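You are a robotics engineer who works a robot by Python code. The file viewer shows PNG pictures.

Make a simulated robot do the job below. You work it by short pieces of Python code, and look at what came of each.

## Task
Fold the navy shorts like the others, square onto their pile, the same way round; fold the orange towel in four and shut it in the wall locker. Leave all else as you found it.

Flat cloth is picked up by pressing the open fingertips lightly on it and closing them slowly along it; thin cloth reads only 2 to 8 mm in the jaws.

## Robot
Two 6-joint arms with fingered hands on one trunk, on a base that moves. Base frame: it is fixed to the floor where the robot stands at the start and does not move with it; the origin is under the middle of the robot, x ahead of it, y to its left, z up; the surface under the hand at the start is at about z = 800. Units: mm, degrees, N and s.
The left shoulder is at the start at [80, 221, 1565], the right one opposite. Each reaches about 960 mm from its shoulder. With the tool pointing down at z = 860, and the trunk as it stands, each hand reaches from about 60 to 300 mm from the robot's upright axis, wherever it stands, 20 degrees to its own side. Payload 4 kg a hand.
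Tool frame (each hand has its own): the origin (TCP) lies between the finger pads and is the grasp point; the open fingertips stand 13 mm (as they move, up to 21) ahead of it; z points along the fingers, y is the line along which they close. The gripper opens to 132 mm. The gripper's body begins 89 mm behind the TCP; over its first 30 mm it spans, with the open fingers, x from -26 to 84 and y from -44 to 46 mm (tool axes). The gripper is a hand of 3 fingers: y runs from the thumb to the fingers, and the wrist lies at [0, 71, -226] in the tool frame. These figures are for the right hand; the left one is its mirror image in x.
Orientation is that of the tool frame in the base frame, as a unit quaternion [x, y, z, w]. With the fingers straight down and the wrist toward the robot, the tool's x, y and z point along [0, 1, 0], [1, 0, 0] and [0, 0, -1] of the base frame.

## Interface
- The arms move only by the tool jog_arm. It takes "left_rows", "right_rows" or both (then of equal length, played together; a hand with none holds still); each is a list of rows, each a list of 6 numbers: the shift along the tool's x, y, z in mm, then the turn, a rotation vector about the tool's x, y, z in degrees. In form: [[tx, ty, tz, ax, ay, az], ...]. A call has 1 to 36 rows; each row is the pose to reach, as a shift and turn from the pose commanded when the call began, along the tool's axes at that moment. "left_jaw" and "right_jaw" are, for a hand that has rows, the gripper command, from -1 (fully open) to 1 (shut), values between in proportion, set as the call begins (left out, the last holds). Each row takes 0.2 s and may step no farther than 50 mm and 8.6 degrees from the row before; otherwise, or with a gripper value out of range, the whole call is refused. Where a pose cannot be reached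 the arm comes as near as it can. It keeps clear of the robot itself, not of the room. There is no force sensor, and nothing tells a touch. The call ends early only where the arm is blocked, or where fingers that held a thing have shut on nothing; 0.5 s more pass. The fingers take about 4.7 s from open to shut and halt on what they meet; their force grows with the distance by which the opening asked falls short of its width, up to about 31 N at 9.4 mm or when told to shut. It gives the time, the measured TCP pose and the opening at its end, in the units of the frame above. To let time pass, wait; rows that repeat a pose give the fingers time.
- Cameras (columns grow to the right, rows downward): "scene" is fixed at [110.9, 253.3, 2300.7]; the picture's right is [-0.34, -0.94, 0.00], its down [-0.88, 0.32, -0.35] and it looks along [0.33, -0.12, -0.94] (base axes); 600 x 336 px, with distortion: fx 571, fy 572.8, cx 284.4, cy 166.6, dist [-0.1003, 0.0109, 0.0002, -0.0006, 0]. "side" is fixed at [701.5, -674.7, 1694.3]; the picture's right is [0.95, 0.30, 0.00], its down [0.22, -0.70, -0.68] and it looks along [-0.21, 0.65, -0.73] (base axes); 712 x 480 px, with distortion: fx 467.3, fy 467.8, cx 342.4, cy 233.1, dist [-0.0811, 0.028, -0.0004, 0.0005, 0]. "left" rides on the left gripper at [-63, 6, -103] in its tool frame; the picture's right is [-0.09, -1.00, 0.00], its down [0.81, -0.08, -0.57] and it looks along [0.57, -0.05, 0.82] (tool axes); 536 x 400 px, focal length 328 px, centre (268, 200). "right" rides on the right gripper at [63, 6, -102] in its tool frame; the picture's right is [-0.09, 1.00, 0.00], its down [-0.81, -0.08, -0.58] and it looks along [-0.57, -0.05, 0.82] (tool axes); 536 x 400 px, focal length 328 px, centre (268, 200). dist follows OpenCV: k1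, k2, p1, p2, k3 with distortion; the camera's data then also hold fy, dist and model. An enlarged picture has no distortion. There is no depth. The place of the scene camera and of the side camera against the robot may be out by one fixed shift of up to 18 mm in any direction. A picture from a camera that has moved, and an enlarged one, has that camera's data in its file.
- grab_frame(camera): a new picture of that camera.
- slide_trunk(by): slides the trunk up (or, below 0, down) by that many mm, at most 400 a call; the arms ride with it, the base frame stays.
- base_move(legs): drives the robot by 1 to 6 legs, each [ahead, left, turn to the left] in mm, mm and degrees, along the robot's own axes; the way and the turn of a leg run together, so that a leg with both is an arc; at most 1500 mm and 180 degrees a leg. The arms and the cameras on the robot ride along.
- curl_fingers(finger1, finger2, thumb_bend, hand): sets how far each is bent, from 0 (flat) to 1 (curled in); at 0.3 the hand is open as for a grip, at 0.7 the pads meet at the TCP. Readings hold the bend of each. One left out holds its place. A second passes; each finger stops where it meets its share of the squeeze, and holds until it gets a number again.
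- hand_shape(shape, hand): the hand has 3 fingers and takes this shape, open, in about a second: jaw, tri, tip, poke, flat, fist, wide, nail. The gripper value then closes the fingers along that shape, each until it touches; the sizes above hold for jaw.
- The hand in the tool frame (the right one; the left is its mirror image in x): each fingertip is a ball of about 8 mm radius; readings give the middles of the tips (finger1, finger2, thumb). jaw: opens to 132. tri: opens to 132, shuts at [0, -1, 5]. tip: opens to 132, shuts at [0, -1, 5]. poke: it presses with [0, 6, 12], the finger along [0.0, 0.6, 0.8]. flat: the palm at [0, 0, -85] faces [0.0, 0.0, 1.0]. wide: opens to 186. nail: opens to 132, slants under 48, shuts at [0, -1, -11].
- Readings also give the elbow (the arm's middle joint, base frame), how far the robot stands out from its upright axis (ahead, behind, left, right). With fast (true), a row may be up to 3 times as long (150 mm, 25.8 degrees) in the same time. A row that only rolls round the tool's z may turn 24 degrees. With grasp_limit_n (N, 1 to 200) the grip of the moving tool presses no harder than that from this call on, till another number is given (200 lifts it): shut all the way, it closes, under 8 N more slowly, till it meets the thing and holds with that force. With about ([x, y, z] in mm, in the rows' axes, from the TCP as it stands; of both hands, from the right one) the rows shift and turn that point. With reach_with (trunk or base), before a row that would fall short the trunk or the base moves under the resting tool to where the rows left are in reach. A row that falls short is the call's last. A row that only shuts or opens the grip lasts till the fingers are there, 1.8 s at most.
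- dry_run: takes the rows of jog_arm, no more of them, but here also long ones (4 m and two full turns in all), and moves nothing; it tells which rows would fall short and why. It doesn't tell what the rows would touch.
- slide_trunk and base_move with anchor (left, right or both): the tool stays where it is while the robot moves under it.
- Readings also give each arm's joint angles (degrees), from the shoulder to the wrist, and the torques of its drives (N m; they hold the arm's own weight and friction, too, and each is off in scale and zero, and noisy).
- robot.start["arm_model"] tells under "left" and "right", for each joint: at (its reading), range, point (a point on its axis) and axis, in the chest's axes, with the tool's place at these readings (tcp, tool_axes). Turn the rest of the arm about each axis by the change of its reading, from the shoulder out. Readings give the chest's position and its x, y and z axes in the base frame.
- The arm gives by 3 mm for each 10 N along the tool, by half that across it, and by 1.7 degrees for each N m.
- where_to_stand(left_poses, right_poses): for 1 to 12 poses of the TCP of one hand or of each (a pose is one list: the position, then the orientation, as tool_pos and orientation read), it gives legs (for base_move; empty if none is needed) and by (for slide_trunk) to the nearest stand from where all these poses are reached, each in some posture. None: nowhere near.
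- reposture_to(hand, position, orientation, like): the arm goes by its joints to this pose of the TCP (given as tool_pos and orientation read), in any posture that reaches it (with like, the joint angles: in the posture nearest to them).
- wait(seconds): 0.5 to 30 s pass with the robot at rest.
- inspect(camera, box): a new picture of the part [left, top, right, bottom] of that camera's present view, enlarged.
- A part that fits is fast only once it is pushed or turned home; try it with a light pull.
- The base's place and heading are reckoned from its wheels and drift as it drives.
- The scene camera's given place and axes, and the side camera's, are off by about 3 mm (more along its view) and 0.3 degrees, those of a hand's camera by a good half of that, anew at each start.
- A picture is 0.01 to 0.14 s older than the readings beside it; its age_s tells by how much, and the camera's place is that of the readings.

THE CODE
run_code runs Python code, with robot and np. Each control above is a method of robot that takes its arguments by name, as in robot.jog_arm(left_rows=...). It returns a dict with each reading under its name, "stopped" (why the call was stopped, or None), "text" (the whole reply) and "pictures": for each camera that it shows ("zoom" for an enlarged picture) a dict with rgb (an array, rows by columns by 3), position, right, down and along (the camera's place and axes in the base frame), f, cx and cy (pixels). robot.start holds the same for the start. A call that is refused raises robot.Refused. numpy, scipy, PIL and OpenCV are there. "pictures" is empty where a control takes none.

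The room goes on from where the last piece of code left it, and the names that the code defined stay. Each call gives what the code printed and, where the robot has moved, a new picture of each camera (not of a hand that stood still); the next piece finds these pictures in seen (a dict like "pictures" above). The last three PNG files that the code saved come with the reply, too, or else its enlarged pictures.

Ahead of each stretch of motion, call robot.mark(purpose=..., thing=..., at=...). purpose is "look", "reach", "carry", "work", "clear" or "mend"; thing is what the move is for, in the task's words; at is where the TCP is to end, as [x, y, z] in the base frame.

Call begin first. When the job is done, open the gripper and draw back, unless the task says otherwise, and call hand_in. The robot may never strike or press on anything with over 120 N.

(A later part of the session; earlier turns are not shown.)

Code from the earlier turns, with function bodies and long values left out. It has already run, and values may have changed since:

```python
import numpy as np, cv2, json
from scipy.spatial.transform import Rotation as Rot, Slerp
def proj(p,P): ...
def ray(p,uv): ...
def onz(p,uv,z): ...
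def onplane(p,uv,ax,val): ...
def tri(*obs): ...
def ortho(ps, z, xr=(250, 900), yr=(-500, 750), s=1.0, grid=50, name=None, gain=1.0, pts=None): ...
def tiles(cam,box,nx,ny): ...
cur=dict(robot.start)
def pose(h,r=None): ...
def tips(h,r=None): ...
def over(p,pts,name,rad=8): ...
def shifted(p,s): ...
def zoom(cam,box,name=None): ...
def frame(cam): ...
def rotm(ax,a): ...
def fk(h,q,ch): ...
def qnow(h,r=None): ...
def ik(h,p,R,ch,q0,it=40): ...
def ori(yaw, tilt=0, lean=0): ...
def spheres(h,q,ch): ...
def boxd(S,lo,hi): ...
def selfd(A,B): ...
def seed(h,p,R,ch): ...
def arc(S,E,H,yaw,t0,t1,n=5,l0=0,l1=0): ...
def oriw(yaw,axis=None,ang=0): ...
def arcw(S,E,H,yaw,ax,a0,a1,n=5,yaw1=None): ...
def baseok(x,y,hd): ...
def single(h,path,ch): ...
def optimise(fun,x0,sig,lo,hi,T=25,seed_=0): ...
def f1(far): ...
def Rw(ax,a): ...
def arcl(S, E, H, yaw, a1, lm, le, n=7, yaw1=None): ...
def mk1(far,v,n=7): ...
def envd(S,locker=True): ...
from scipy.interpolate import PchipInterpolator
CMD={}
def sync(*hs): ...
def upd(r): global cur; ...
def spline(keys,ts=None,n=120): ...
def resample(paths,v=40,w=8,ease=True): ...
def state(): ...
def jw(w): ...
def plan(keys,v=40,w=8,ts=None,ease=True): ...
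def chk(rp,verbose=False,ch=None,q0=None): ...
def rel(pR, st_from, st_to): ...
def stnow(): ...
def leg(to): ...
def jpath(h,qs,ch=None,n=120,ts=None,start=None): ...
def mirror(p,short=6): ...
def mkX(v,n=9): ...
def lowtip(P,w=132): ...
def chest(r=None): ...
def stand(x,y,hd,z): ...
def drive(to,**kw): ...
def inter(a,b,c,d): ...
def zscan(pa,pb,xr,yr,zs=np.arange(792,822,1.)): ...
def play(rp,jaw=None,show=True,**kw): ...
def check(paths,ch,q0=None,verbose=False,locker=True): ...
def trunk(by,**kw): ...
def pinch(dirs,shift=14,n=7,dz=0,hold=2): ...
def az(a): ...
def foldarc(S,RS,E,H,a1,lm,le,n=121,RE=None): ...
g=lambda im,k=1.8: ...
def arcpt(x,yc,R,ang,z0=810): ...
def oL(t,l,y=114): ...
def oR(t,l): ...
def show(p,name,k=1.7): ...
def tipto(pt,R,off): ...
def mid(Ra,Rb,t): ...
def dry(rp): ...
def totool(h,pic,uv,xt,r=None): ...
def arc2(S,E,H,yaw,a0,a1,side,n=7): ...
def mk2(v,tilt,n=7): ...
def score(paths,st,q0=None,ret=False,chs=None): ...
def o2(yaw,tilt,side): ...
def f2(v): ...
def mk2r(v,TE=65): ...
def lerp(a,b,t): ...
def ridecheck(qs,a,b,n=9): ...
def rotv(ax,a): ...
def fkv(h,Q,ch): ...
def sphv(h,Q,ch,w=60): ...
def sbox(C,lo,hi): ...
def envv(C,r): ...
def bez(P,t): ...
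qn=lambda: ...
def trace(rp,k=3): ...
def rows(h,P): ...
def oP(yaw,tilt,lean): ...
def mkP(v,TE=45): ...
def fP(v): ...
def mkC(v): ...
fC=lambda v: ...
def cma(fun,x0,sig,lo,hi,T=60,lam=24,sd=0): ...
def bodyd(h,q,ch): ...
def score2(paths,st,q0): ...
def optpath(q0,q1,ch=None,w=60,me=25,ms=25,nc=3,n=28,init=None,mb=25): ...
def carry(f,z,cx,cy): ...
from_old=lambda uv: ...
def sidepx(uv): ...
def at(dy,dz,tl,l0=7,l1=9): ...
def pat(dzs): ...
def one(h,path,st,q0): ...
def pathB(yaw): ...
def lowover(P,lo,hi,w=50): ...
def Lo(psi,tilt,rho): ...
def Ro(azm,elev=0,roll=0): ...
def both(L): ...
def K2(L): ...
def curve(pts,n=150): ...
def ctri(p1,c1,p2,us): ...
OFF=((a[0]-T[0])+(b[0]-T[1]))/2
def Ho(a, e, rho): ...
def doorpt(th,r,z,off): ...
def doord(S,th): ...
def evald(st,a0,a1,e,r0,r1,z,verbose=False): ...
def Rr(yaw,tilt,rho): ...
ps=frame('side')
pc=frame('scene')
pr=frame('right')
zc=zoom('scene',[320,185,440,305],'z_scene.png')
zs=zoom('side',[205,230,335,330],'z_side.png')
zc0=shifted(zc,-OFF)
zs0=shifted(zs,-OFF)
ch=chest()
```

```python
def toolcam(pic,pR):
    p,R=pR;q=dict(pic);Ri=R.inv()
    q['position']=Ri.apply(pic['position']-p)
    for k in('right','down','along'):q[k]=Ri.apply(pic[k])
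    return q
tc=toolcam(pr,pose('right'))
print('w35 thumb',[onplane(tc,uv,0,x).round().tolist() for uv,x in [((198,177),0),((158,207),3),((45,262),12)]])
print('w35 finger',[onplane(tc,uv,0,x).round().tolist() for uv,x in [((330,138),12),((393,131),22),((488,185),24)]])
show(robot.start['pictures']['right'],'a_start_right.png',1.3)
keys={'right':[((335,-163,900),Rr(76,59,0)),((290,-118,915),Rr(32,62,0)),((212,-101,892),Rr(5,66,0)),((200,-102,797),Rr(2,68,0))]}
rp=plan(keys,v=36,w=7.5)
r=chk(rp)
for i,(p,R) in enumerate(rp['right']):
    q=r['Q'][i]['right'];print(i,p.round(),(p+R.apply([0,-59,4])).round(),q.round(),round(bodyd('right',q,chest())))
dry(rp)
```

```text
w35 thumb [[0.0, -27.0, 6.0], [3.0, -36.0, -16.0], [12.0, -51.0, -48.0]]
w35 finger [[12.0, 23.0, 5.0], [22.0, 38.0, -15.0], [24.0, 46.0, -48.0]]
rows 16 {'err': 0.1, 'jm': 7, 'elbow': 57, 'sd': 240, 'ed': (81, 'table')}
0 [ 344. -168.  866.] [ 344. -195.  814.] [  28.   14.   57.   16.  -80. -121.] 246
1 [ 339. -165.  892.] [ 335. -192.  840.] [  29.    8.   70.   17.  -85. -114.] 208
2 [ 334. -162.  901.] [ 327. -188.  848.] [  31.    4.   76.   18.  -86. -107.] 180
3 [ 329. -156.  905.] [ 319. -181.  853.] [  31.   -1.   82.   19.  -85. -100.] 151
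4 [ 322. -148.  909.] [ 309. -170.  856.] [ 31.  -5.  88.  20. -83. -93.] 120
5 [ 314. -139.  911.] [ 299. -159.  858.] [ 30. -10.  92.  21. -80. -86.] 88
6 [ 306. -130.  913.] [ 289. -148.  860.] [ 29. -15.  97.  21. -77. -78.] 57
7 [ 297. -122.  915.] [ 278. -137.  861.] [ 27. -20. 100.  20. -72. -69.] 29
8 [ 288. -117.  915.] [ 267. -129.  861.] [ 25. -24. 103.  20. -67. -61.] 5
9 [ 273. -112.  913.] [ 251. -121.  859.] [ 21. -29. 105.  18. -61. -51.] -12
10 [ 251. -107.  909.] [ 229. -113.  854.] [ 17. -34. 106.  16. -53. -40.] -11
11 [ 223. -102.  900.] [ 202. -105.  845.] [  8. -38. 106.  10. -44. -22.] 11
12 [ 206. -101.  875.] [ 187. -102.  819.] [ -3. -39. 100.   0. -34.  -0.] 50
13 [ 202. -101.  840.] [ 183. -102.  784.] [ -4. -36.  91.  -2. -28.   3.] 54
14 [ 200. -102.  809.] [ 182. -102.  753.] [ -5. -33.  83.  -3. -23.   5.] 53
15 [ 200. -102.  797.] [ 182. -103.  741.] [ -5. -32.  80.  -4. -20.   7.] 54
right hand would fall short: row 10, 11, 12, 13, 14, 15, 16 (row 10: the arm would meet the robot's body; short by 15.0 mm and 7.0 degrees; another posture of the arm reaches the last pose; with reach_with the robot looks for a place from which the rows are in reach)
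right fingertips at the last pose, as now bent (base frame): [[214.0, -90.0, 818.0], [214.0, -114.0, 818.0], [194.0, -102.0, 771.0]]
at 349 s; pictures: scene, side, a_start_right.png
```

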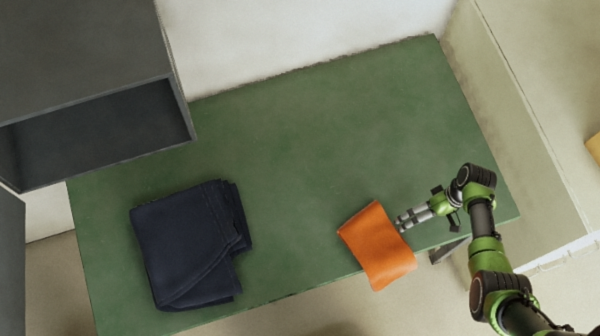

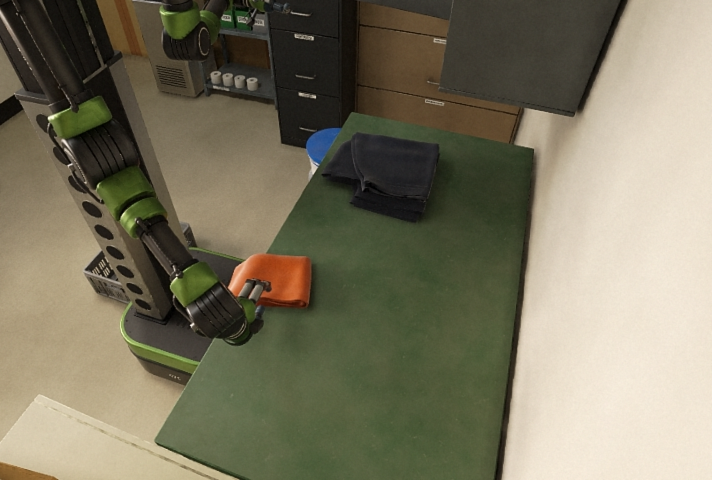

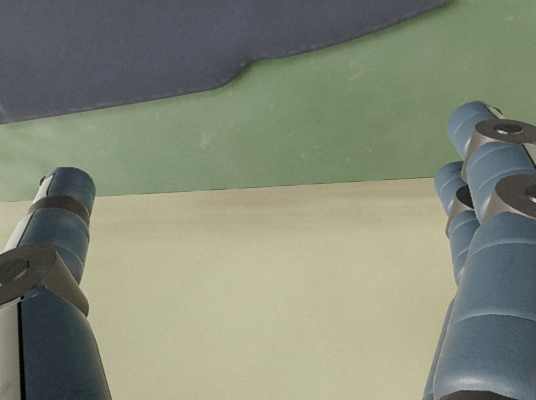

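```python
st=robot.start
tc0=toolcam(st['pictures']['right'],(np.array(st['right_tool_pos'],float),Rot.from_quat(st['right_orientation'])))
print('open thumb',[onplane(tc0,uv,0,x).round().tolist() for uv,x in [((70,188),0),((58,205),8),((14,268),12)]])
keys={'right':[((343,-162,900),Rr(78,59,0)),((322,-115,912),Rr(26,61,0)),((230,-98,892),Rr(2,65,0)),((200,-102,797),Rr(1,68,0))]}
rp=plan(keys,v=38,w=7.8,ts=[0,0.2,0.52,0.78,1])
r=chk(rp)
for i,(p,R) in enumerate(rp['right']):
    q=r['Q'][i]['right'];print(i,p.round(),(p+R.apply([0,-59,4])).round(),q.round(),round(bodyd('right',q,chest())))
dry(rp)
```

```text
open thumb [[0.0, -78.0, 7.0], [8.0, -66.0, -17.0], [12.0, -58.0, -49.0]]
rows 17 {'err': 0.3, 'jm': 7, 'elbow': 57, 'sd': 252, 'ed': (82, 'table')}
0 [ 345. -167.  867.] [ 345. -195.  814.] [  28.   15.   57.   16.  -81. -121.] 247
1 [ 344. -164.  894.] [ 340. -191.  842.] [  29.    9.   69.   18.  -85. -114.] 213
2 [ 342. -160.  902.] [ 335. -186.  849.] [  30.    5.   75.   19.  -86. -107.] 187
3 [ 341. -154.  905.] [ 331. -179.  852.] [  30.    1.   80.   19.  -84. -100.] 162
4 [ 339. -147.  907.] [ 326. -170.  854.] [ 29.  -3.  85.  20. -82. -92.] 135
5 [ 336. -139.  909.] [ 320. -160.  856.] [ 28.  -7.  89.  20. -80. -84.] 109
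6 [ 333. -132.  910.] [ 315. -151.  857.] [ 26. -11.  93.  20. -77. -75.] 84
7 [ 330. -125.  911.] [ 309. -141.  858.] [ 24. -15.  96.  19. -73. -66.] 60
8 [ 325. -119.  912.] [ 304. -132.  858.] [ 21. -18.  99.  17. -69. -56.] 41
9 [ 320. -114.  912.] [ 297. -124.  858.] [ 17. -22. 101.  15. -64. -45.] 26
10 [ 304. -109.  910.] [ 281. -116.  856.] [ 12. -26. 103.  12. -59. -33.] 16
11 [ 275. -103.  906.] [ 252. -107.  851.] [  6. -31. 105.   8. -52. -19.] 23
12 [241. -99. 897.] [ 219. -100.  842.] [ -2. -36. 105.   1. -45.  -2.] 47
13 [217. -98. 873.] [196. -98. 817.] [ -9. -37. 100.  -6. -37.  12.] 69
14 [206. -99. 839.] [187. -99. 783.] [ -9. -36.  91.  -8. -29.  14.] 69
15 [ 201. -101.  809.] [ 182. -101.  753.] [ -8. -33.  83.  -9. -23.  14.] 64
16 [ 200. -102.  797.] [ 182. -102.  741.] [ -8. -32.  80.  -9. -21.  15.] 62
dry ok
at 349 s; pictures: scene, side
```

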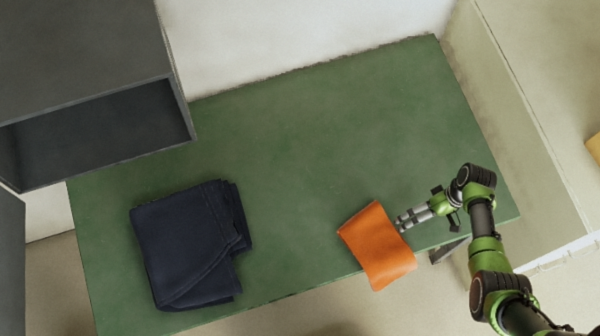

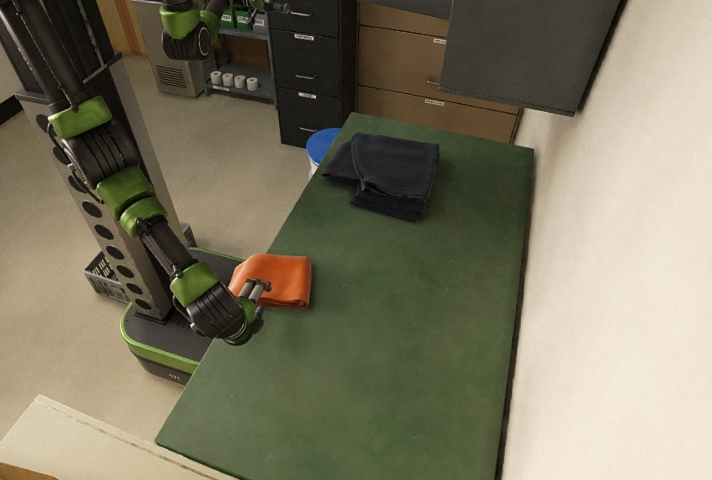

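```python
robot.mark(purpose='reach',thing='orange towel',at=[255,-102,820])
r=play(rp,jaw={'right':jw(95)})
pr=frame('right');show(pr,'a_right.png',1.5)
zs=zoom('side',[165,215,335,345],'z_side.png')
print(tips('right').round())
```

```text
left [ 110.6  559.  1195.9] err [-1.3 -1.5  0.9] 0.1 w 35.8 q [  99.   -7.  106.   81. -108. -134.] tipz [1196.1 1213.9 1173. ] tq [0.53 7.11 6.15 1.01 0.3  0.16]
right [ 198.8 -101.7  797.2] err [-1.2  0.3  0.2] 0.3 w 95.9 q [ -8. -31.  79. -10. -20.  16.] tipz [838.4 837.5 735.2] tq [ 0.52 -2.27  4.4  -0.13  0.56 -0.26]
[[ 224.  -89.  846.]
 [ 224. -113.  846.]
 [ 181. -102.  743.]]
at 353 s; pictures: scene, right, side, a_right.png, z_side.png
```

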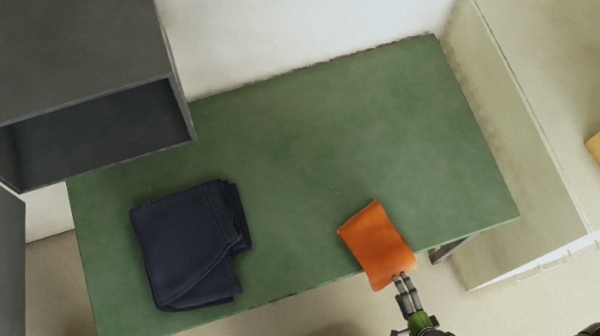

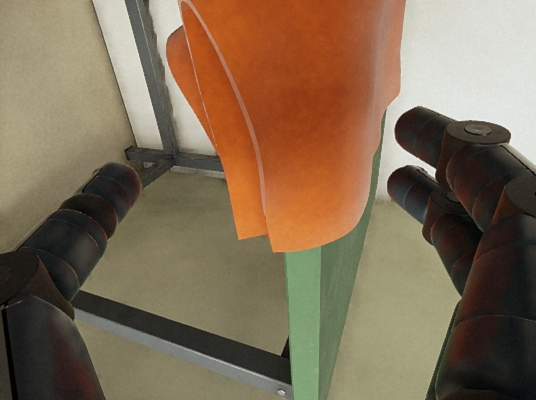

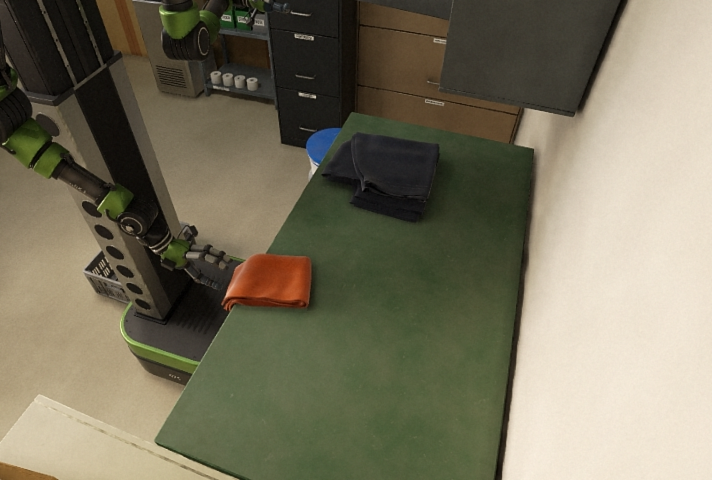

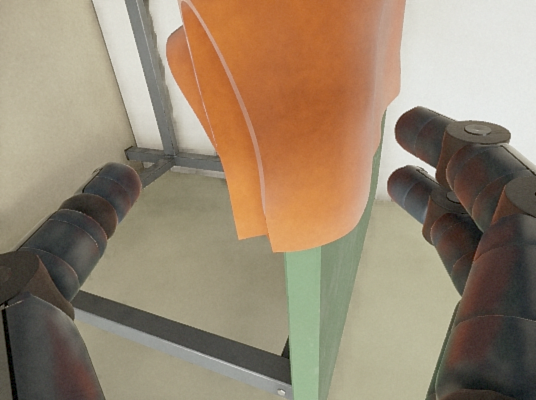

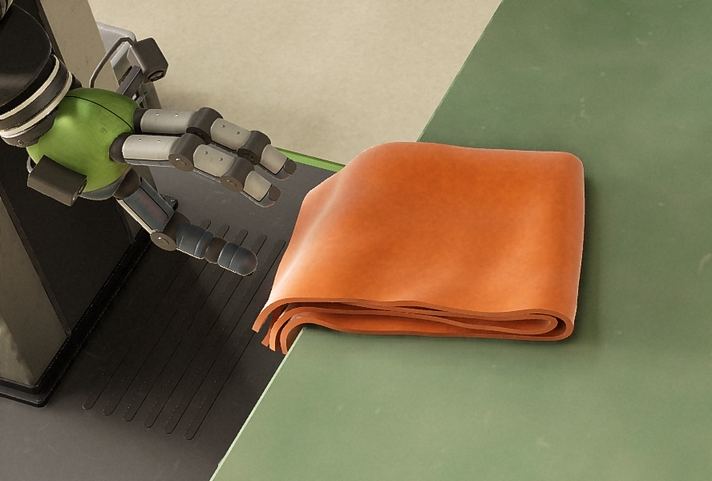

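```python
zs0=shifted(zs,-OFF)
zc=zoom('scene',[345,225,435,305],'z_scene.png');zc0=shifted(zc,-OFF)
zr=zoom('right',[120,0,420,270],'z_right.png');show(zr,'z_right.png',1.4)
zs2=zoom('side',[210,275,270,320],'z_side2.png');show(zs2,'z_side2.png',1.3)
for y in (-170,-180):
    print('right edge y',y,[onplane(zs0,uv,1,y).round().tolist() for uv in [(253,330),(263,345),(272,350),(284,352),(301,328),(290,300)]])
for y in(-40,-47,-55):
    print('left corners y',y,[onplane(pr,uv,1,y).round().tolist() for uv in [(273,252),(238,239),(330,243),(360,220)]])
print('table edge',[onz(pr,uv,801).round().tolist() for uv in [(321,250),(318,395)]],[onplane(pr,uv,0,272).round().tolist() for uv in [(321,250),(286,255),(291,390)]])
for y in(-170,-180):print('r corner',[onplane(pr,uv,1,y).round().tolist() for uv in [(180,2),(168,40),(182,25)]])
print(tri((zs0,(284,352)),(pr,(168,42))),tri((zs0,(303,200)),(pr,(273,252))))
print(pr['position'])
```

```text
right edge y -170 [[227.0, -170.0, 777.0], [231.0, -170.0, 762.0], [237.0, -170.0, 759.0], [246.0, -170.0, 761.0], [265.0, -170.0, 796.0], [263.0, -170.0, 826.0]]
right edge y -180 [[237.0, -180.0, 795.0], [240.0, -180.0, 780.0], [246.0, -180.0, 777.0], [255.0, -180.0, 779.0], [273.0, -180.0, 814.0], [271.0, -180.0, 843.0]]
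left corners y -40 [[105.0, -40.0, 840.0], [105.0, -40.0, 840.0], [105.0, -40.0, 840.0], [105.0, -40.0, 840.0]]
left corners y -47 [[112.0, -47.0, 837.0], [112.0, -47.0, 836.0], [113.0, -47.0, 839.0], [114.0, -47.0, 840.0]]
left corners y -55 [[120.0, -55.0, 834.0], [120.0, -55.0, 831.0], [122.0, -55.0, 837.0], [125.0, -55.0, 838.0]]
table edge [[263.0, -192.0, 801.0], [257.0, -376.0, 801.0]] [[272.0, -201.0, 799.0], [272.0, -213.0, 772.0], [272.0, -420.0, 767.0]]
r corner [[3309.0, -170.0, -1418.0], [992.0, -170.0, 146.0], [1355.0, -170.0, -53.0]]
r corner [[3555.0, -180.0, -1591.0], [1060.0, -180.0, 92.0], [1451.0, -180.0, -122.0]]
(array([233.8, -99.8, 714. ]), [43.0, 43.0]) (array([ 204.8, -102.9,  805.1]), [28.0, 28.0])
[105.3 -40.  840.5]
at 353 s; pictures: z_scene.png, z_right.png, z_side2.png
```

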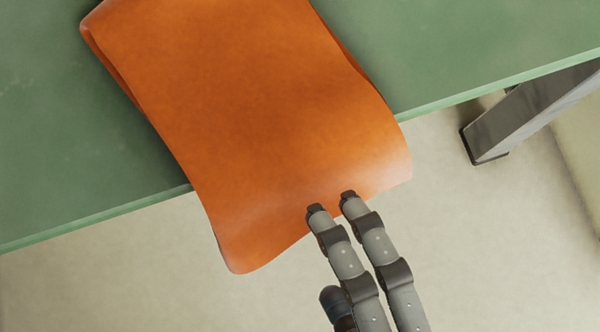

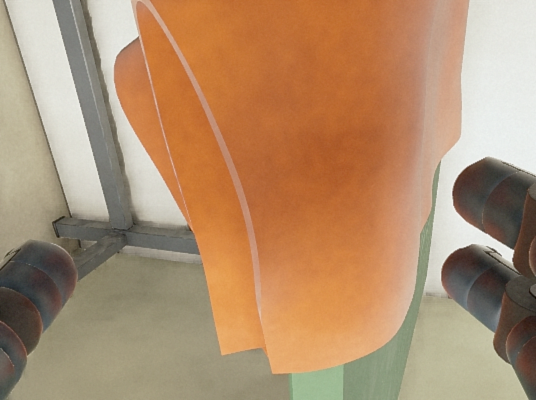

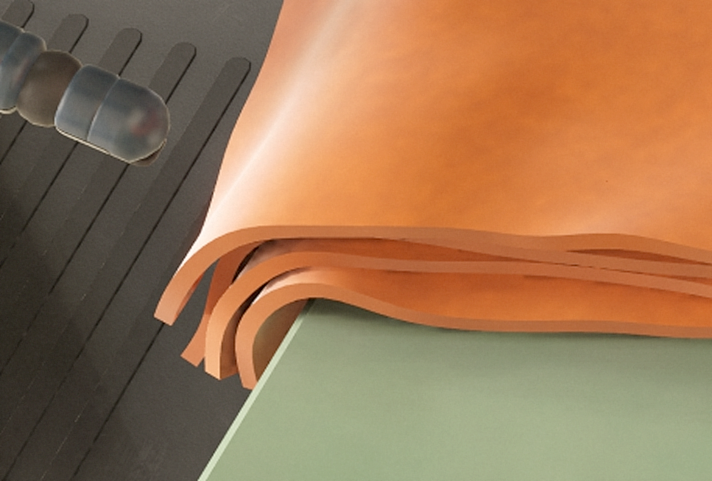

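```python
zs20=shifted(zs2,-OFF)
print('top R',tri((zs20,(165,321)),(pr,(273,252)),(zc0,(412,177))))
print('2nd R',tri((zs20,(188,361)),(pr,(238,239))))
print('top L',tri((pr,(183,2)),(zc0,(233,272))))
for y in (-168,-173):print(y,[onplane(zs20,uv,1,y).round().tolist() for uv in [(165,321),(190,361),(213,377),(249,388),(312,299),(275,228)]])
for x in (215,225,235,245):
    print('x',x,'top end',[onplane(pr,uv,0,x).round().tolist()[1:] for uv in [(183,3),(215,45),(245,110),(260,170),(273,252)]],'2nd',[onplane(pr,uv,0,x).round().tolist()[1:] for uv in [(186,30),(200,90),(215,145),(238,239)]],'low',[onplane(pr,uv,0,x).round().tolist()[1:] for uv in [(180,27),(167,48),(185,95),(213,147)]])
print('scene end',[onz(zc0,uv,z).round().tolist() for uv,z in [((233,272),760),((290,245),770),((370,197),775),((412,177),778)]])
```

```text
top R (array([ 231.7, -172.6,  781.1]), [0.6, 1.3, 1.3])
2nd R (array([ 230.8, -167.1,  758.8]), [1.0, 1.0])
top L (array([215.6, -44.2, 763.9]), [0.4, 0.4])
-168 [[228.0, -168.0, 774.0], [231.0, -168.0, 759.0], [236.0, -168.0, 755.0], [245.0, -168.0, 755.0], [269.0, -168.0, 801.0], [265.0, -168.0, 825.0]]
-173 [[232.0, -173.0, 783.0], [235.0, -173.0, 769.0], [240.0, -173.0, 764.0], [249.0, -173.0, 764.0], [273.0, -173.0, 809.0], [269.0, -173.0, 834.0]]
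x 215 top end [[-45.0, 764.0], [-58.0, 774.0], [-81.0, 783.0], [-107.0, 786.0], [-154.0, 789.0]] 2nd [[-53.0, 763.0], [-74.0, 764.0], [-97.0, 766.0], [-150.0, 770.0]] low [[-52.0, 761.0], [-59.0, 753.0], [-76.0, 757.0], [-98.0, 765.0]]
x 225 top end [[-45.0, 757.0], [-60.0, 768.0], [-85.0, 778.0], [-113.0, 782.0], [-164.0, 784.0]] 2nd [[-54.0, 756.0], [-77.0, 757.0], [-103.0, 760.0], [-160.0, 763.0]] low [[-53.0, 754.0], [-61.0, 745.0], [-80.0, 749.0], [-104.0, 758.0]]
x 235 top end [[-46.0, 750.0], [-61.0, 762.0], [-89.0, 772.0], [-119.0, 777.0], [-174.0, 779.0]] 2nd [[-55.0, 749.0], [-80.0, 750.0], [-108.0, 753.0], [-170.0, 757.0]] low [[-54.0, 747.0], [-62.0, 737.0], [-83.0, 741.0], [-109.0, 751.0]]
x 245 top end [[-46.0, 743.0], [-63.0, 756.0], [-92.0, 767.0], [-125.0, 772.0], [-185.0, 774.0]] 2nd [[-57.0, 742.0], [-83.0, 743.0], [-113.0, 746.0], [-180.0, 750.0]] low [[-55.0, 739.0], [-64.0, 729.0], [-86.0, 734.0], [-114.0, 745.0]]
scene end [[216.0, -45.0, 760.0], [219.0, -84.0, 770.0], [229.0, -144.0, 775.0], [232.0, -175.0, 778.0]]
at 353 s; pictures: none, as the robot has not moved
```

```python
def tcp_for_thumb(t,R,w): return np.array(t,float)-R.apply([0,-(w/2+9),5])
K=[]
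for t,yaw,tilt,w in [((212,-104,724),3,69,104),((274,-104,719),6,70,112)]:
    R=Rr(yaw,tilt,0);K.append((tcp_for_thumb(t,R,w),R))
rp=plan({'right':K},v=18,w=5,ts=[0,0.4,1])
r=chk(rp)
for i,(p,R) in enumerate(rp['right']):
    q=r['Q'][i]['right'];print(i,p.round(),(p+R.apply([0,-65,5])).round(),(p+R.apply([0,64,5])).round(),q.round(),round(bodyd('right',q,chest())))
rr=robot.dry_run(right_rows=rows('right',rp['right']));print(rr['text'][:200])
if 'every row is in reach' in rr['text']:
    r=play(rp,jaw={'right':jw(112)})
    pr=frame('right');show(pr,'a_right.png',1.5)
    zs=zoom('side',[185,235,325,335],'z_side.png')
    print(tips('right').round())
```

```text
rows 7 {'err': 0.0, 'jm': 7, 'elbow': 68, 'sd': 276, 'ed': (55, 'table')}
0 [ 207. -102.  792.] [ 187. -103.  730.] [ 235. -102.  849.] [ -5. -30.  78.  -5. -20.   8.] 53
1 [ 221. -103.  784.] [ 202. -104.  722.] [ 249. -102.  842.] [ -2. -27.  74.   1. -18.  -2.] 44
2 [ 238. -103.  782.] [ 220. -104.  720.] [ 265. -101.  841.] [  0. -25.  73.   6. -19.  -9.] 42
3 [ 255. -103.  782.] [ 237. -104.  719.] [ 282. -101.  840.] [  2. -23.  71.   9. -19. -14.] 43
4 [ 271. -103.  782.] [ 254. -104.  719.] [ 298. -100.  840.] [  3. -21.  70.  11. -20. -17.] 48
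5 [ 286. -102.  782.] [ 268. -104.  719.] [ 312. -100.  840.] [  3. -19.  69.  13. -20. -19.] 53
6 [ 291. -102.  782.] [ 274. -104.  719.] [318. -99. 840.] [  3. -18.  68.  13. -21. -20.] 56
every row is in reach
right fingertips at the last pose, as now bent (base frame): [[314.0, -88.0, 832.0], [316.0, -112.0, 832.0], [276.0, -104.0, 728.0]]
left [ 111.1  559.1 1195.9] err [-0.8 -1.4  0.9] 0.1 w 35.8 q [  99.   -7.  106.   81. -108. -134.] tipz [1196.1 1213.9 1173. ] tq [-0.42  6.45  5.87  1.14  0.26  0.09]
right [ 291.2 -102.2  782. ] err [-0.2 -0.   0.2] 0.3 w 113.6 q [  3. -18.  68.  12. -20. -19.] tipz [831.3 831.6 711.1] tq [ 0.37  2.22  3.96 -0.04  0.73 -0.19]
[[ 317.  -88.  839.]
 [ 320. -111.  840.]
 [ 273. -104.  719.]]
at 356 s; pictures: scene, right, side, a_right.png, z_side.png
```

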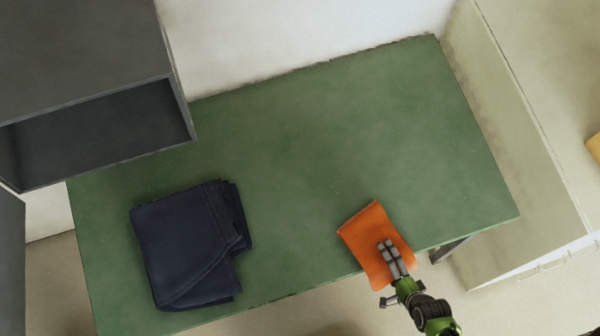

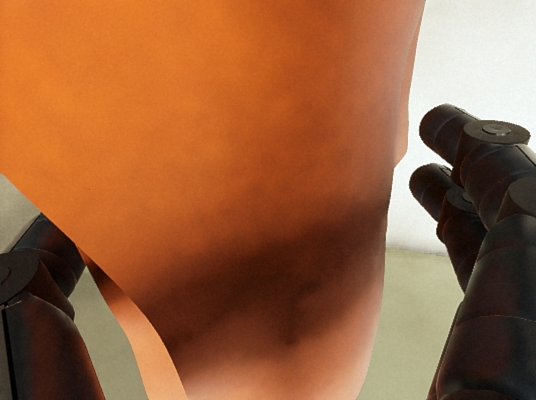

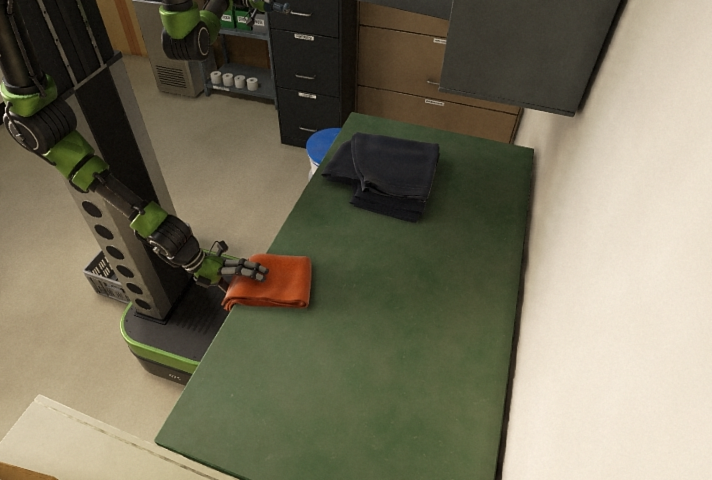

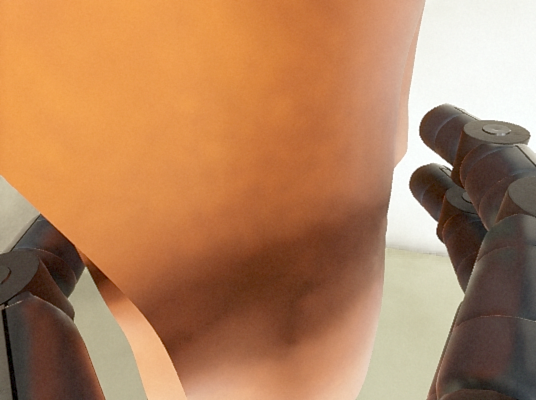

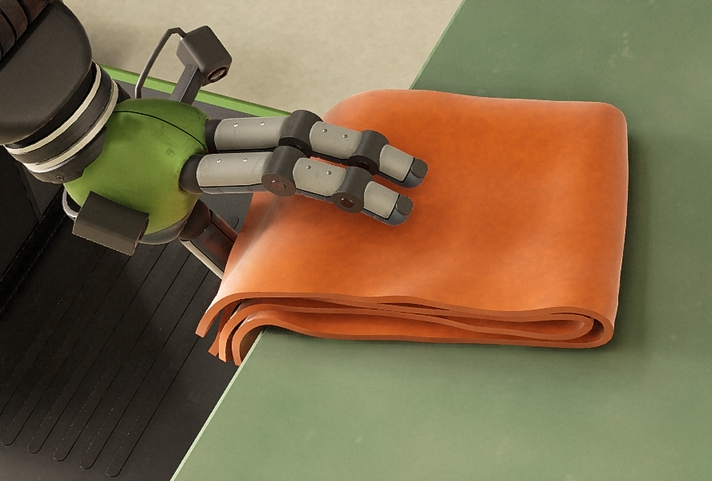

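```python
R=Rr(6,70,0);N=13
tt=np.linspace(0,1,5);TP=PchipInterpolator([0,0.27,0.52,0.78,1],np.array([(273,-104,719),(263,-104,741),(251,-105,765),(245,-105,790),(248,-105,804)],float))
P=[]
for i in range(1,N+1):
    w=max(40,113-28*0.2*i);P.append((tcp_for_thumb(TP(i/N),R,w),R))
rp={'right':P};r=chk(rp)
print([p.round().tolist() for p,_ in P]);print(r['Q'][-1]['right'].round(),min(bodyd('right',q['right'],chest()) for q in r['Q']))
rr=robot.dry_run(right_rows=rows('right',rp['right']));print(rr['text'][:100])
if 'every row is in reach' in rr['text']:
    r=play(rp,jaw={'right':jw(40)})
    pr=frame('right');show(pr,'a_right.png',1.5)
    zs=zoom('side',[185,235,325,335],'z_side.png')
    zc=zoom('scene',[320,185,440,315],'z_scene.png')
    print(tips('right').round())
```

```text
rows 13 {'err': 0.1, 'jm': 7, 'elbow': 70, 'sd': 277, 'ed': (60, 'table')}
[[287.0, -102.0, 785.0], [283.0, -102.0, 789.0], [279.0, -102.0, 793.0], [275.0, -103.0, 797.0], [270.0, -103.0, 802.0], [265.0, -104.0, 807.0], [261.0, -104.0, 812.0], [258.0, -104.0, 817.0], [255.0, -104.0, 822.0], [253.0, -104.0, 826.0], [252.0, -104.0, 829.0], [252.0, -104.0, 831.0], [253.0, -104.0, 833.0]]
[  5. -29.  85.  12. -28. -20.] 25.948158075366592
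every row is in reach
right fingertips at the last pose, as now bent (base frame): [[279.0, -90.0, 8
left [ 110.8  559.  1195.9] err [-1.1 -1.5  0.9] 0.1 w 35.8 q [  99.   -7.  106.   81. -108. -134.] tipz [1196.1 1213.9 1173. ] tq [-0.55  6.77  6.86  1.01  0.32  0.1 ]
right [ 253.3 -104.8  833.2] err [ 0.1 -0.3  0.1] 0.5 w 20.3 q [  6. -29.  85.  13. -27. -22.] tipz [840.7 839.5 805.9] tq [ 1.03 -0.51  4.85  0.16  0.6  -0.28]
[[ 262.  -92.  849.]
 [ 266. -116.  847.]
 [ 251. -106.  814.]]
at 363 s; pictures: scene, right, side, a_right.png, z_side.png, z_scene.png
```

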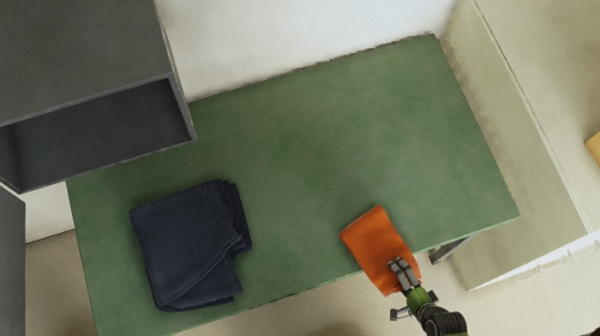

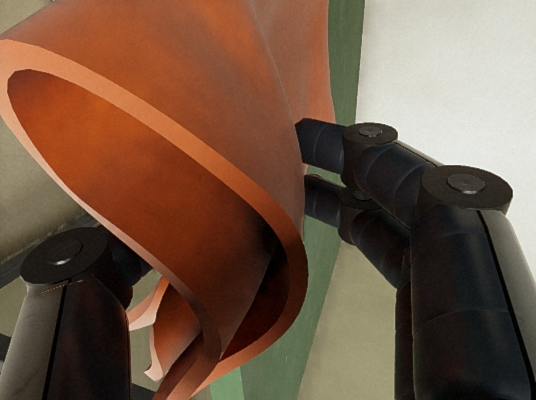

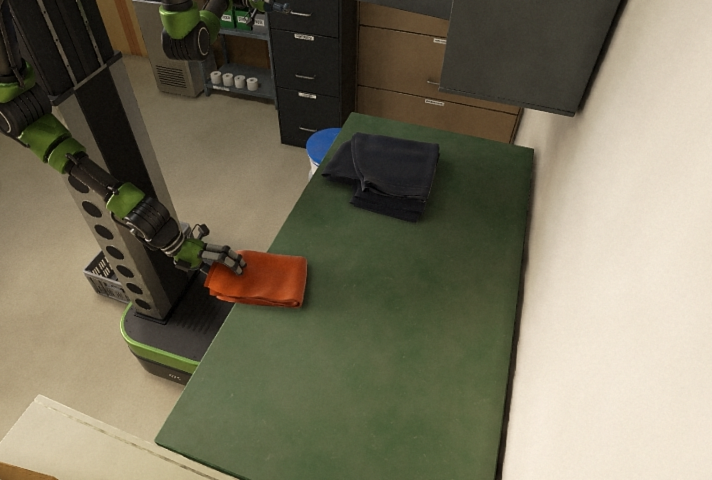

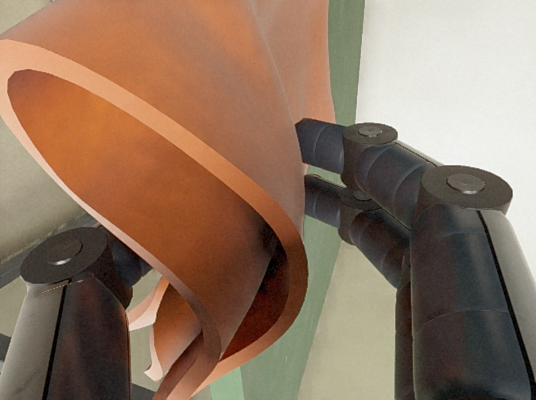

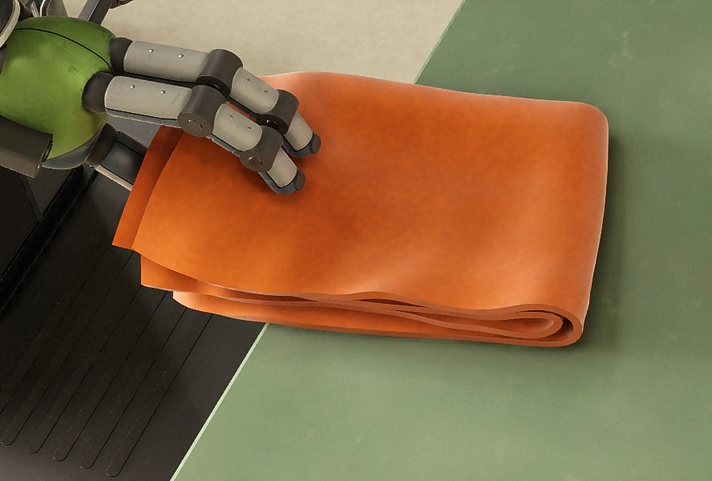

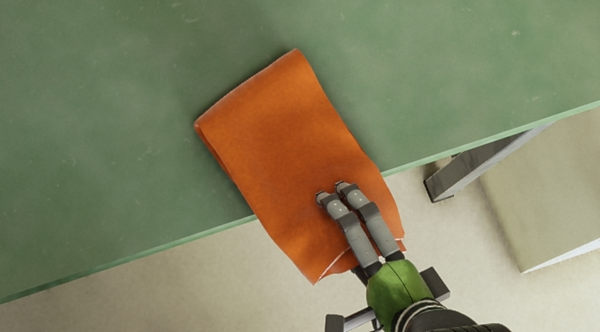

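```python
print(r['text'][:1500])
zr=zoom('right',[0,150,330,400],'z_right.png');show(zr,'z_right.png',1.9)
zs2=zoom('side',[190,250,270,310],'z_side2.png');show(zs2,'z_side2.png',1.5)
zc=zoom('scene',[365,255,445,305],'z_scene.png');show(zc,'z_scene.png',1.4)
```

```text
time_s: 363.0
left_tool_pos: [110.8, 559.0, 1195.9]
left_orientation: [0.609, 0.012, 0.618, 0.498]
left_gripper_width: 35.8
left_shape: jaw
left_bend: [0.6, 0.6, 0.59]
left_fingertips: [[-12.3, 25.6, 5.5], [12.2, 25.2, 5.3], [0.0, -25.7, 3.9]]
left_joint angles: [99.2, -7.4, 0.0, 106.0, 80.6, -108.2, -133.6]
left_joint torques: [-0.55, 6.77, -1.29, 6.86, 1.01, 0.32, 0.1]
left_elbow: [-48.0, 317.0, 1168.0]
right_tool_pos: [253.3, -104.8, 833.2]
right_orientation: [0.545, 0.61, 0.428, 0.385]
right_gripper_width: 20.3
right_shape: jaw
right_bend: [0.64, 0.65, 0.64]
right_fingertips: [[12.1, 18.0, 4.3], [-12.1, 17.1, 5.5], [-0.9, -19.0, 4.2]]
right_joint angles: [5.8, -28.9, 0.0, 85.1, 12.8, -27.1, -21.9]
right_joint torques: [1.03, -0.51, -0.42, 4.85, 0.16, 0.6, -0.28]
right_elbow: [-196.0, -99.0, 1198.0]
right joints allow a turn about the tool's z of: [10.0, -160.0]
trunk travel left (down, up): [-797.0, 43.0]
robot x, y, heading: [-129.5, 104.7, 0.2]
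stands out: [400.0, 290.0, 600.0, 300.0]
chest position: [-129.2, 107.4, 1544.6]
chest axes: [[1.0, 0.0025, -0.0002], [-0.0025, 1.0, -0.0005], [0.0002, 0.0005, 1.0]]
at 363 s; pictures: z_right.png, z_side2.png, z_scene.png
```

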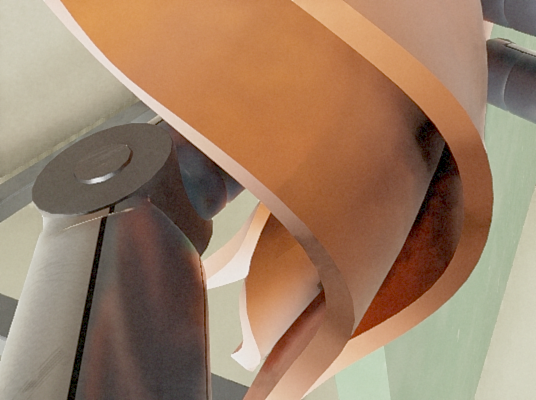

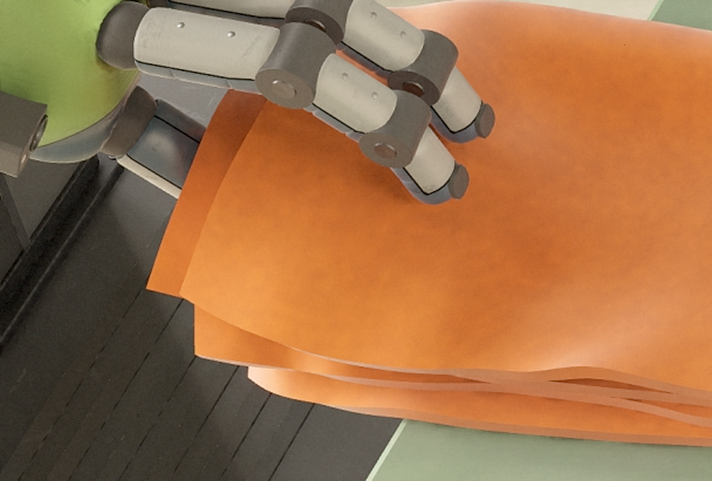

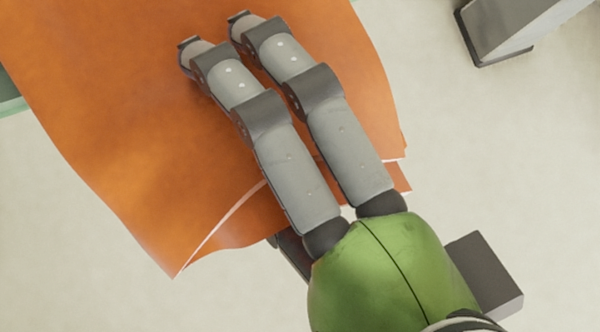

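```python
zc=zoom('scene',[320,185,440,315]);zc0=shifted(zc,-OFF)
print([onz(zc0,uv,z).round().tolist() for uv,z in [((195,125),820),((297,48),820),((315,283),800),((407,247),810)]])
p0,R0=CMD['right']
keys={'right':[((272,-101,885),Rr(6,71,0)),((330,-86,960),Rr(5,76,0)),((375,-72,1040),Rr(3,84,0))]}
rp=plan(keys,v=26,w=6)
r=chk(rp);print([round(bodyd('right',q['right'],chest())) for q in r['Q']],r['Q'][-1]['right'].round())
rr=robot.dry_run(right_rows=rows('right',rp['right']));print(rr['text'][:60])
if 'every row is in reach' in rr['text']:
    robot.mark(purpose='reach',thing='orange towel',at=p0.round().tolist())
    r=play({'right':[(p0,R0)]},jaw={'right':1})
    if cur['right_gripper_width']<14:
        robot.mark(purpose='carry',thing='orange towel',at=[375,-72,1040])
        r=play(rp)
    pr=frame('right');show(pr,'a_right.png',1.5)
    zs=zoom('side',[200,150,380,330],'z_side.png')
    zc=zoom('scene',[300,170,440,290],'z_scene.png')
```

```text
[[379.0, -3.0, 820.0], [421.0, -137.0, 820.0], [189.0, -62.0, 800.0], [190.0, -163.0, 810.0]]
rows 11 {'err': 0.1, 'jm': 7, 'elbow': 88, 'sd': 288, 'ed': (114, 'table')}
[26, 28, 31, 36, 41, 46, 49, 53, 56, 59, 60] [ -8. -26. 113.  -5. -43.   8.]
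every row is in reach
right fingertips at the last pose, as 
left [ 110.9  559.1 1195.9] err [-1.  -1.4  0.9] 0.1 w 35.8 q [  99.   -7.  106.   81. -108. -134.] tipz [1196.1 1213.9 1173. ] tq [0.2  6.79 6.55 0.94 0.17 0.18]
right [ 253.5 -104.9  833.2] err [ 0.3 -0.4  0.1] 0.4 w 16.7 q [  6. -29.  85.  13. -27. -22.] tipz [835.4 834.6 813.4] tq [ 0.71 -0.68  4.86  0.09  0.72 -0.27]
at 364 s; pictures: scene, right, side, a_right.png, z_side.png, z_scene.png
```

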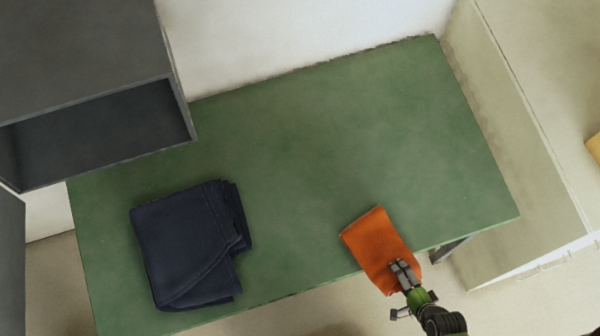

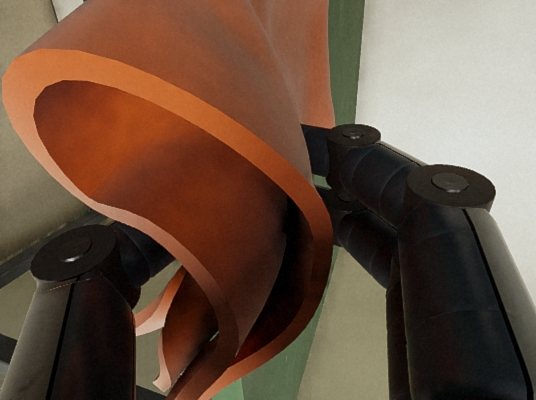

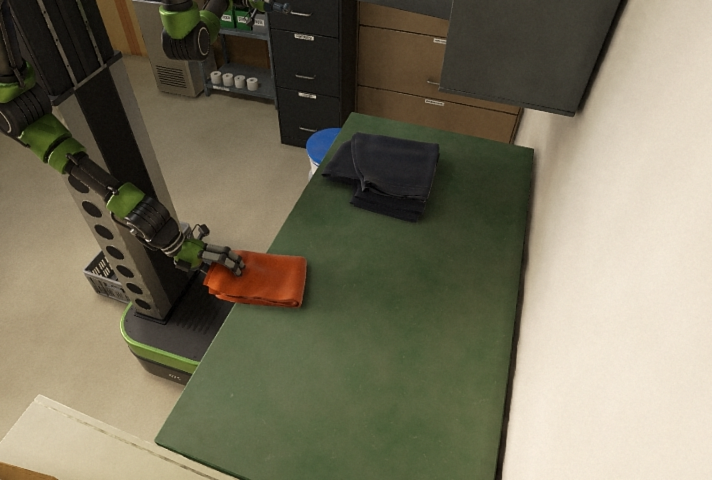

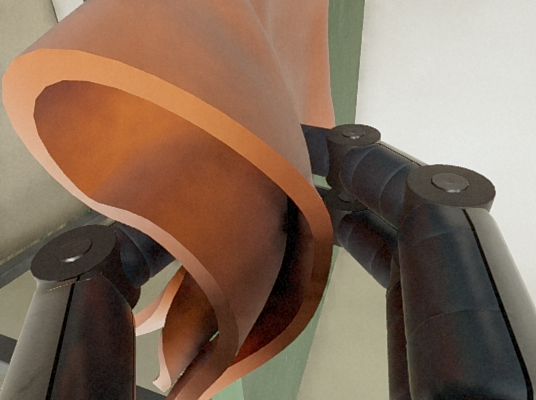

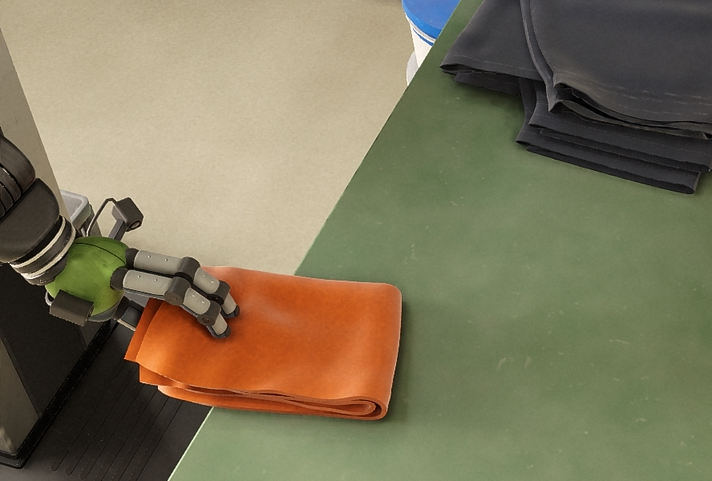

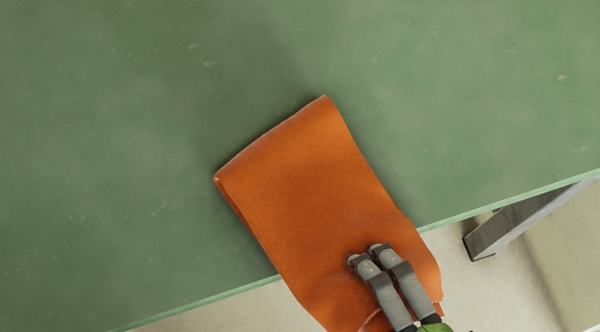

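```python
robot.mark(purpose='carry',thing='orange towel',at=[375,-72,1040])
r=play(rp)
pr=frame('right');show(pr,'a_right.png',1.5)
zs=zoom('side',[200,130,380,310],'z_side.png')
zc=zoom('scene',[320,170,460,290],'z_scene.png')
```

```text
left [ 111.1  559.  1195.9] err [-0.8 -1.5  0.9] 0.1 w 35.8 q [  99.   -7.  106.   81. -108. -134.] tipz [1196.1 1213.9 1173. ] tq [0.09 6.76 6.46 1.01 0.23 0.15]
right [ 374.6  -71.6 1041. ] err [-0.4  0.4  1. ] 0.3 w 16.4 q [ -8. -26. 113.  -5. -43.   8.] tipz [1044.4 1043.7 1021.8] tq [ 0.75  1.74  6.77 -0.06  1.1  -0.25]
at 368 s; pictures: scene, right, side, a_right.png, z_side.png, z_scene.png
```

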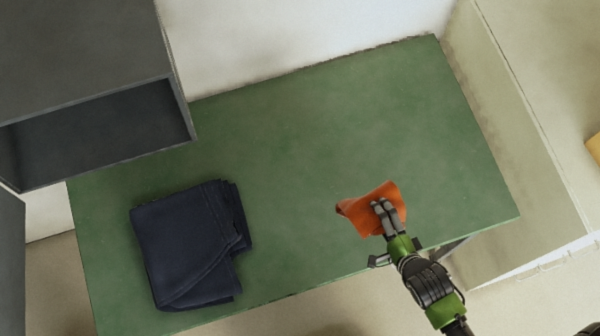

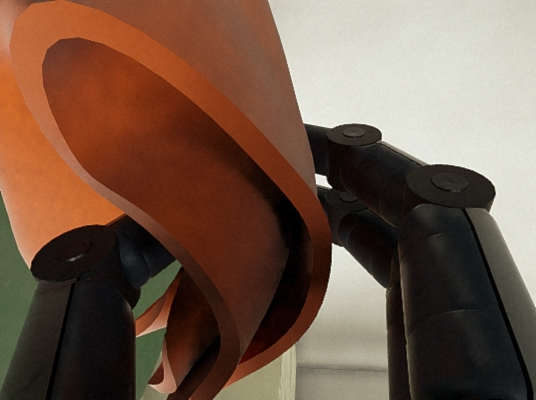

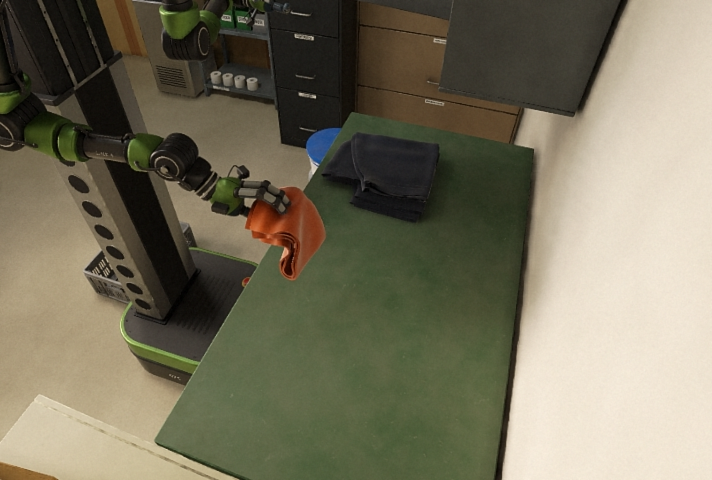

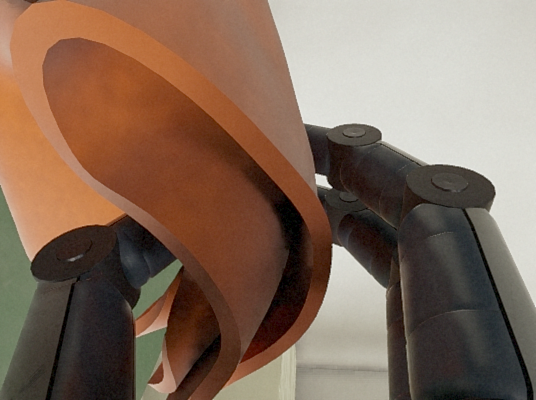

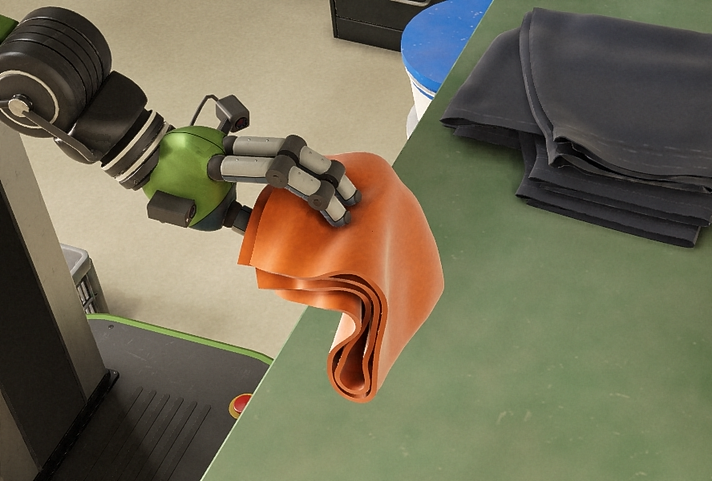

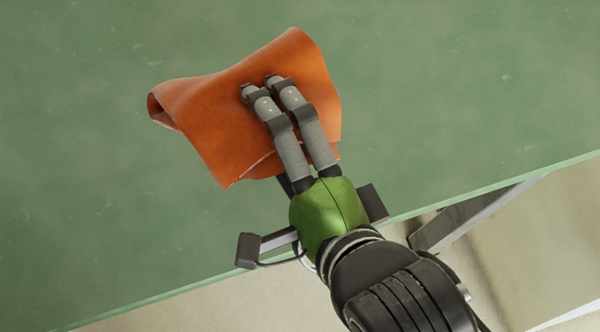

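```python
zs0=shifted(zs,-OFF);zc0=shifted(zc,-OFF)
print('tips check',tips('right').round(), proj(zs0,tips('right')).round(),proj(zc0,tips('right')).round())
print('L low',tri((zs0,(441,280)),(zc0,(153,108))))
for y in(-150,-140,-130,-120,-110):print(y,[onplane(zs0,uv,1,y).round().tolist() for uv in [(356,402),(386,300),(330,370),(238,264),(280,297)]])
print('R top',tri((zs0,(386,300)),(zc0,(300,30))),tri((zs0,(238,264)),(zc0,(339,158))),tri((zs0,(385,165)),(zc0,(175,105))))
pl=frame('left');show(pl,'a_left.png',1.4)
z1=zoom('scene',[0,40,220,210],'z_scene.png');show(z1,'z_scene.png',1.6)
```

```text
tips check [[ 378.  -60. 1052.]
 [ 380.  -83. 1052.]
 [ 375.  -71. 1030.]] [[353. 193.]
 [343. 215.]
 [345. 224.]] [[248.  90.]
 [273.  79.]
 [258.  97.]]
L low (array([423.6,  -5.3, 914.7]), [1.0, 1.0])
-150 [[405.0, -150.0, 918.0], [440.0, -150.0, 1049.0], [387.0, -150.0, 951.0], [326.0, -150.0, 1049.0], [355.0, -150.0, 1024.0]]
-140 [[400.0, -140.0, 903.0], [435.0, -140.0, 1037.0], [381.0, -140.0, 937.0], [319.0, -140.0, 1037.0], [349.0, -140.0, 1011.0]]
-130 [[395.0, -130.0, 888.0], [430.0, -130.0, 1024.0], [375.0, -130.0, 923.0], [312.0, -130.0, 1025.0], [343.0, -130.0, 998.0]]
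-120 [[389.0, -120.0, 874.0], [425.0, -120.0, 1012.0], [370.0, -120.0, 908.0], [305.0, -120.0, 1012.0], [336.0, -120.0, 985.0]]
-110 [[384.0, -110.0, 859.0], [421.0, -110.0, 1000.0], [364.0, -110.0, 894.0], [299.0, -110.0, 1000.0], [330.0, -110.0, 973.0]]
R top (array([ 424.4, -129. , 1019.8]), [4.8, 4.8]) (array([ 305.7, -119.5, 1012.1]), [0.5, 0.5]) (array([ 386. ,   -3.4, 1036.3]), [4.6, 4.6])
at 368 s; pictures: a_left.png, z_scene.png
```

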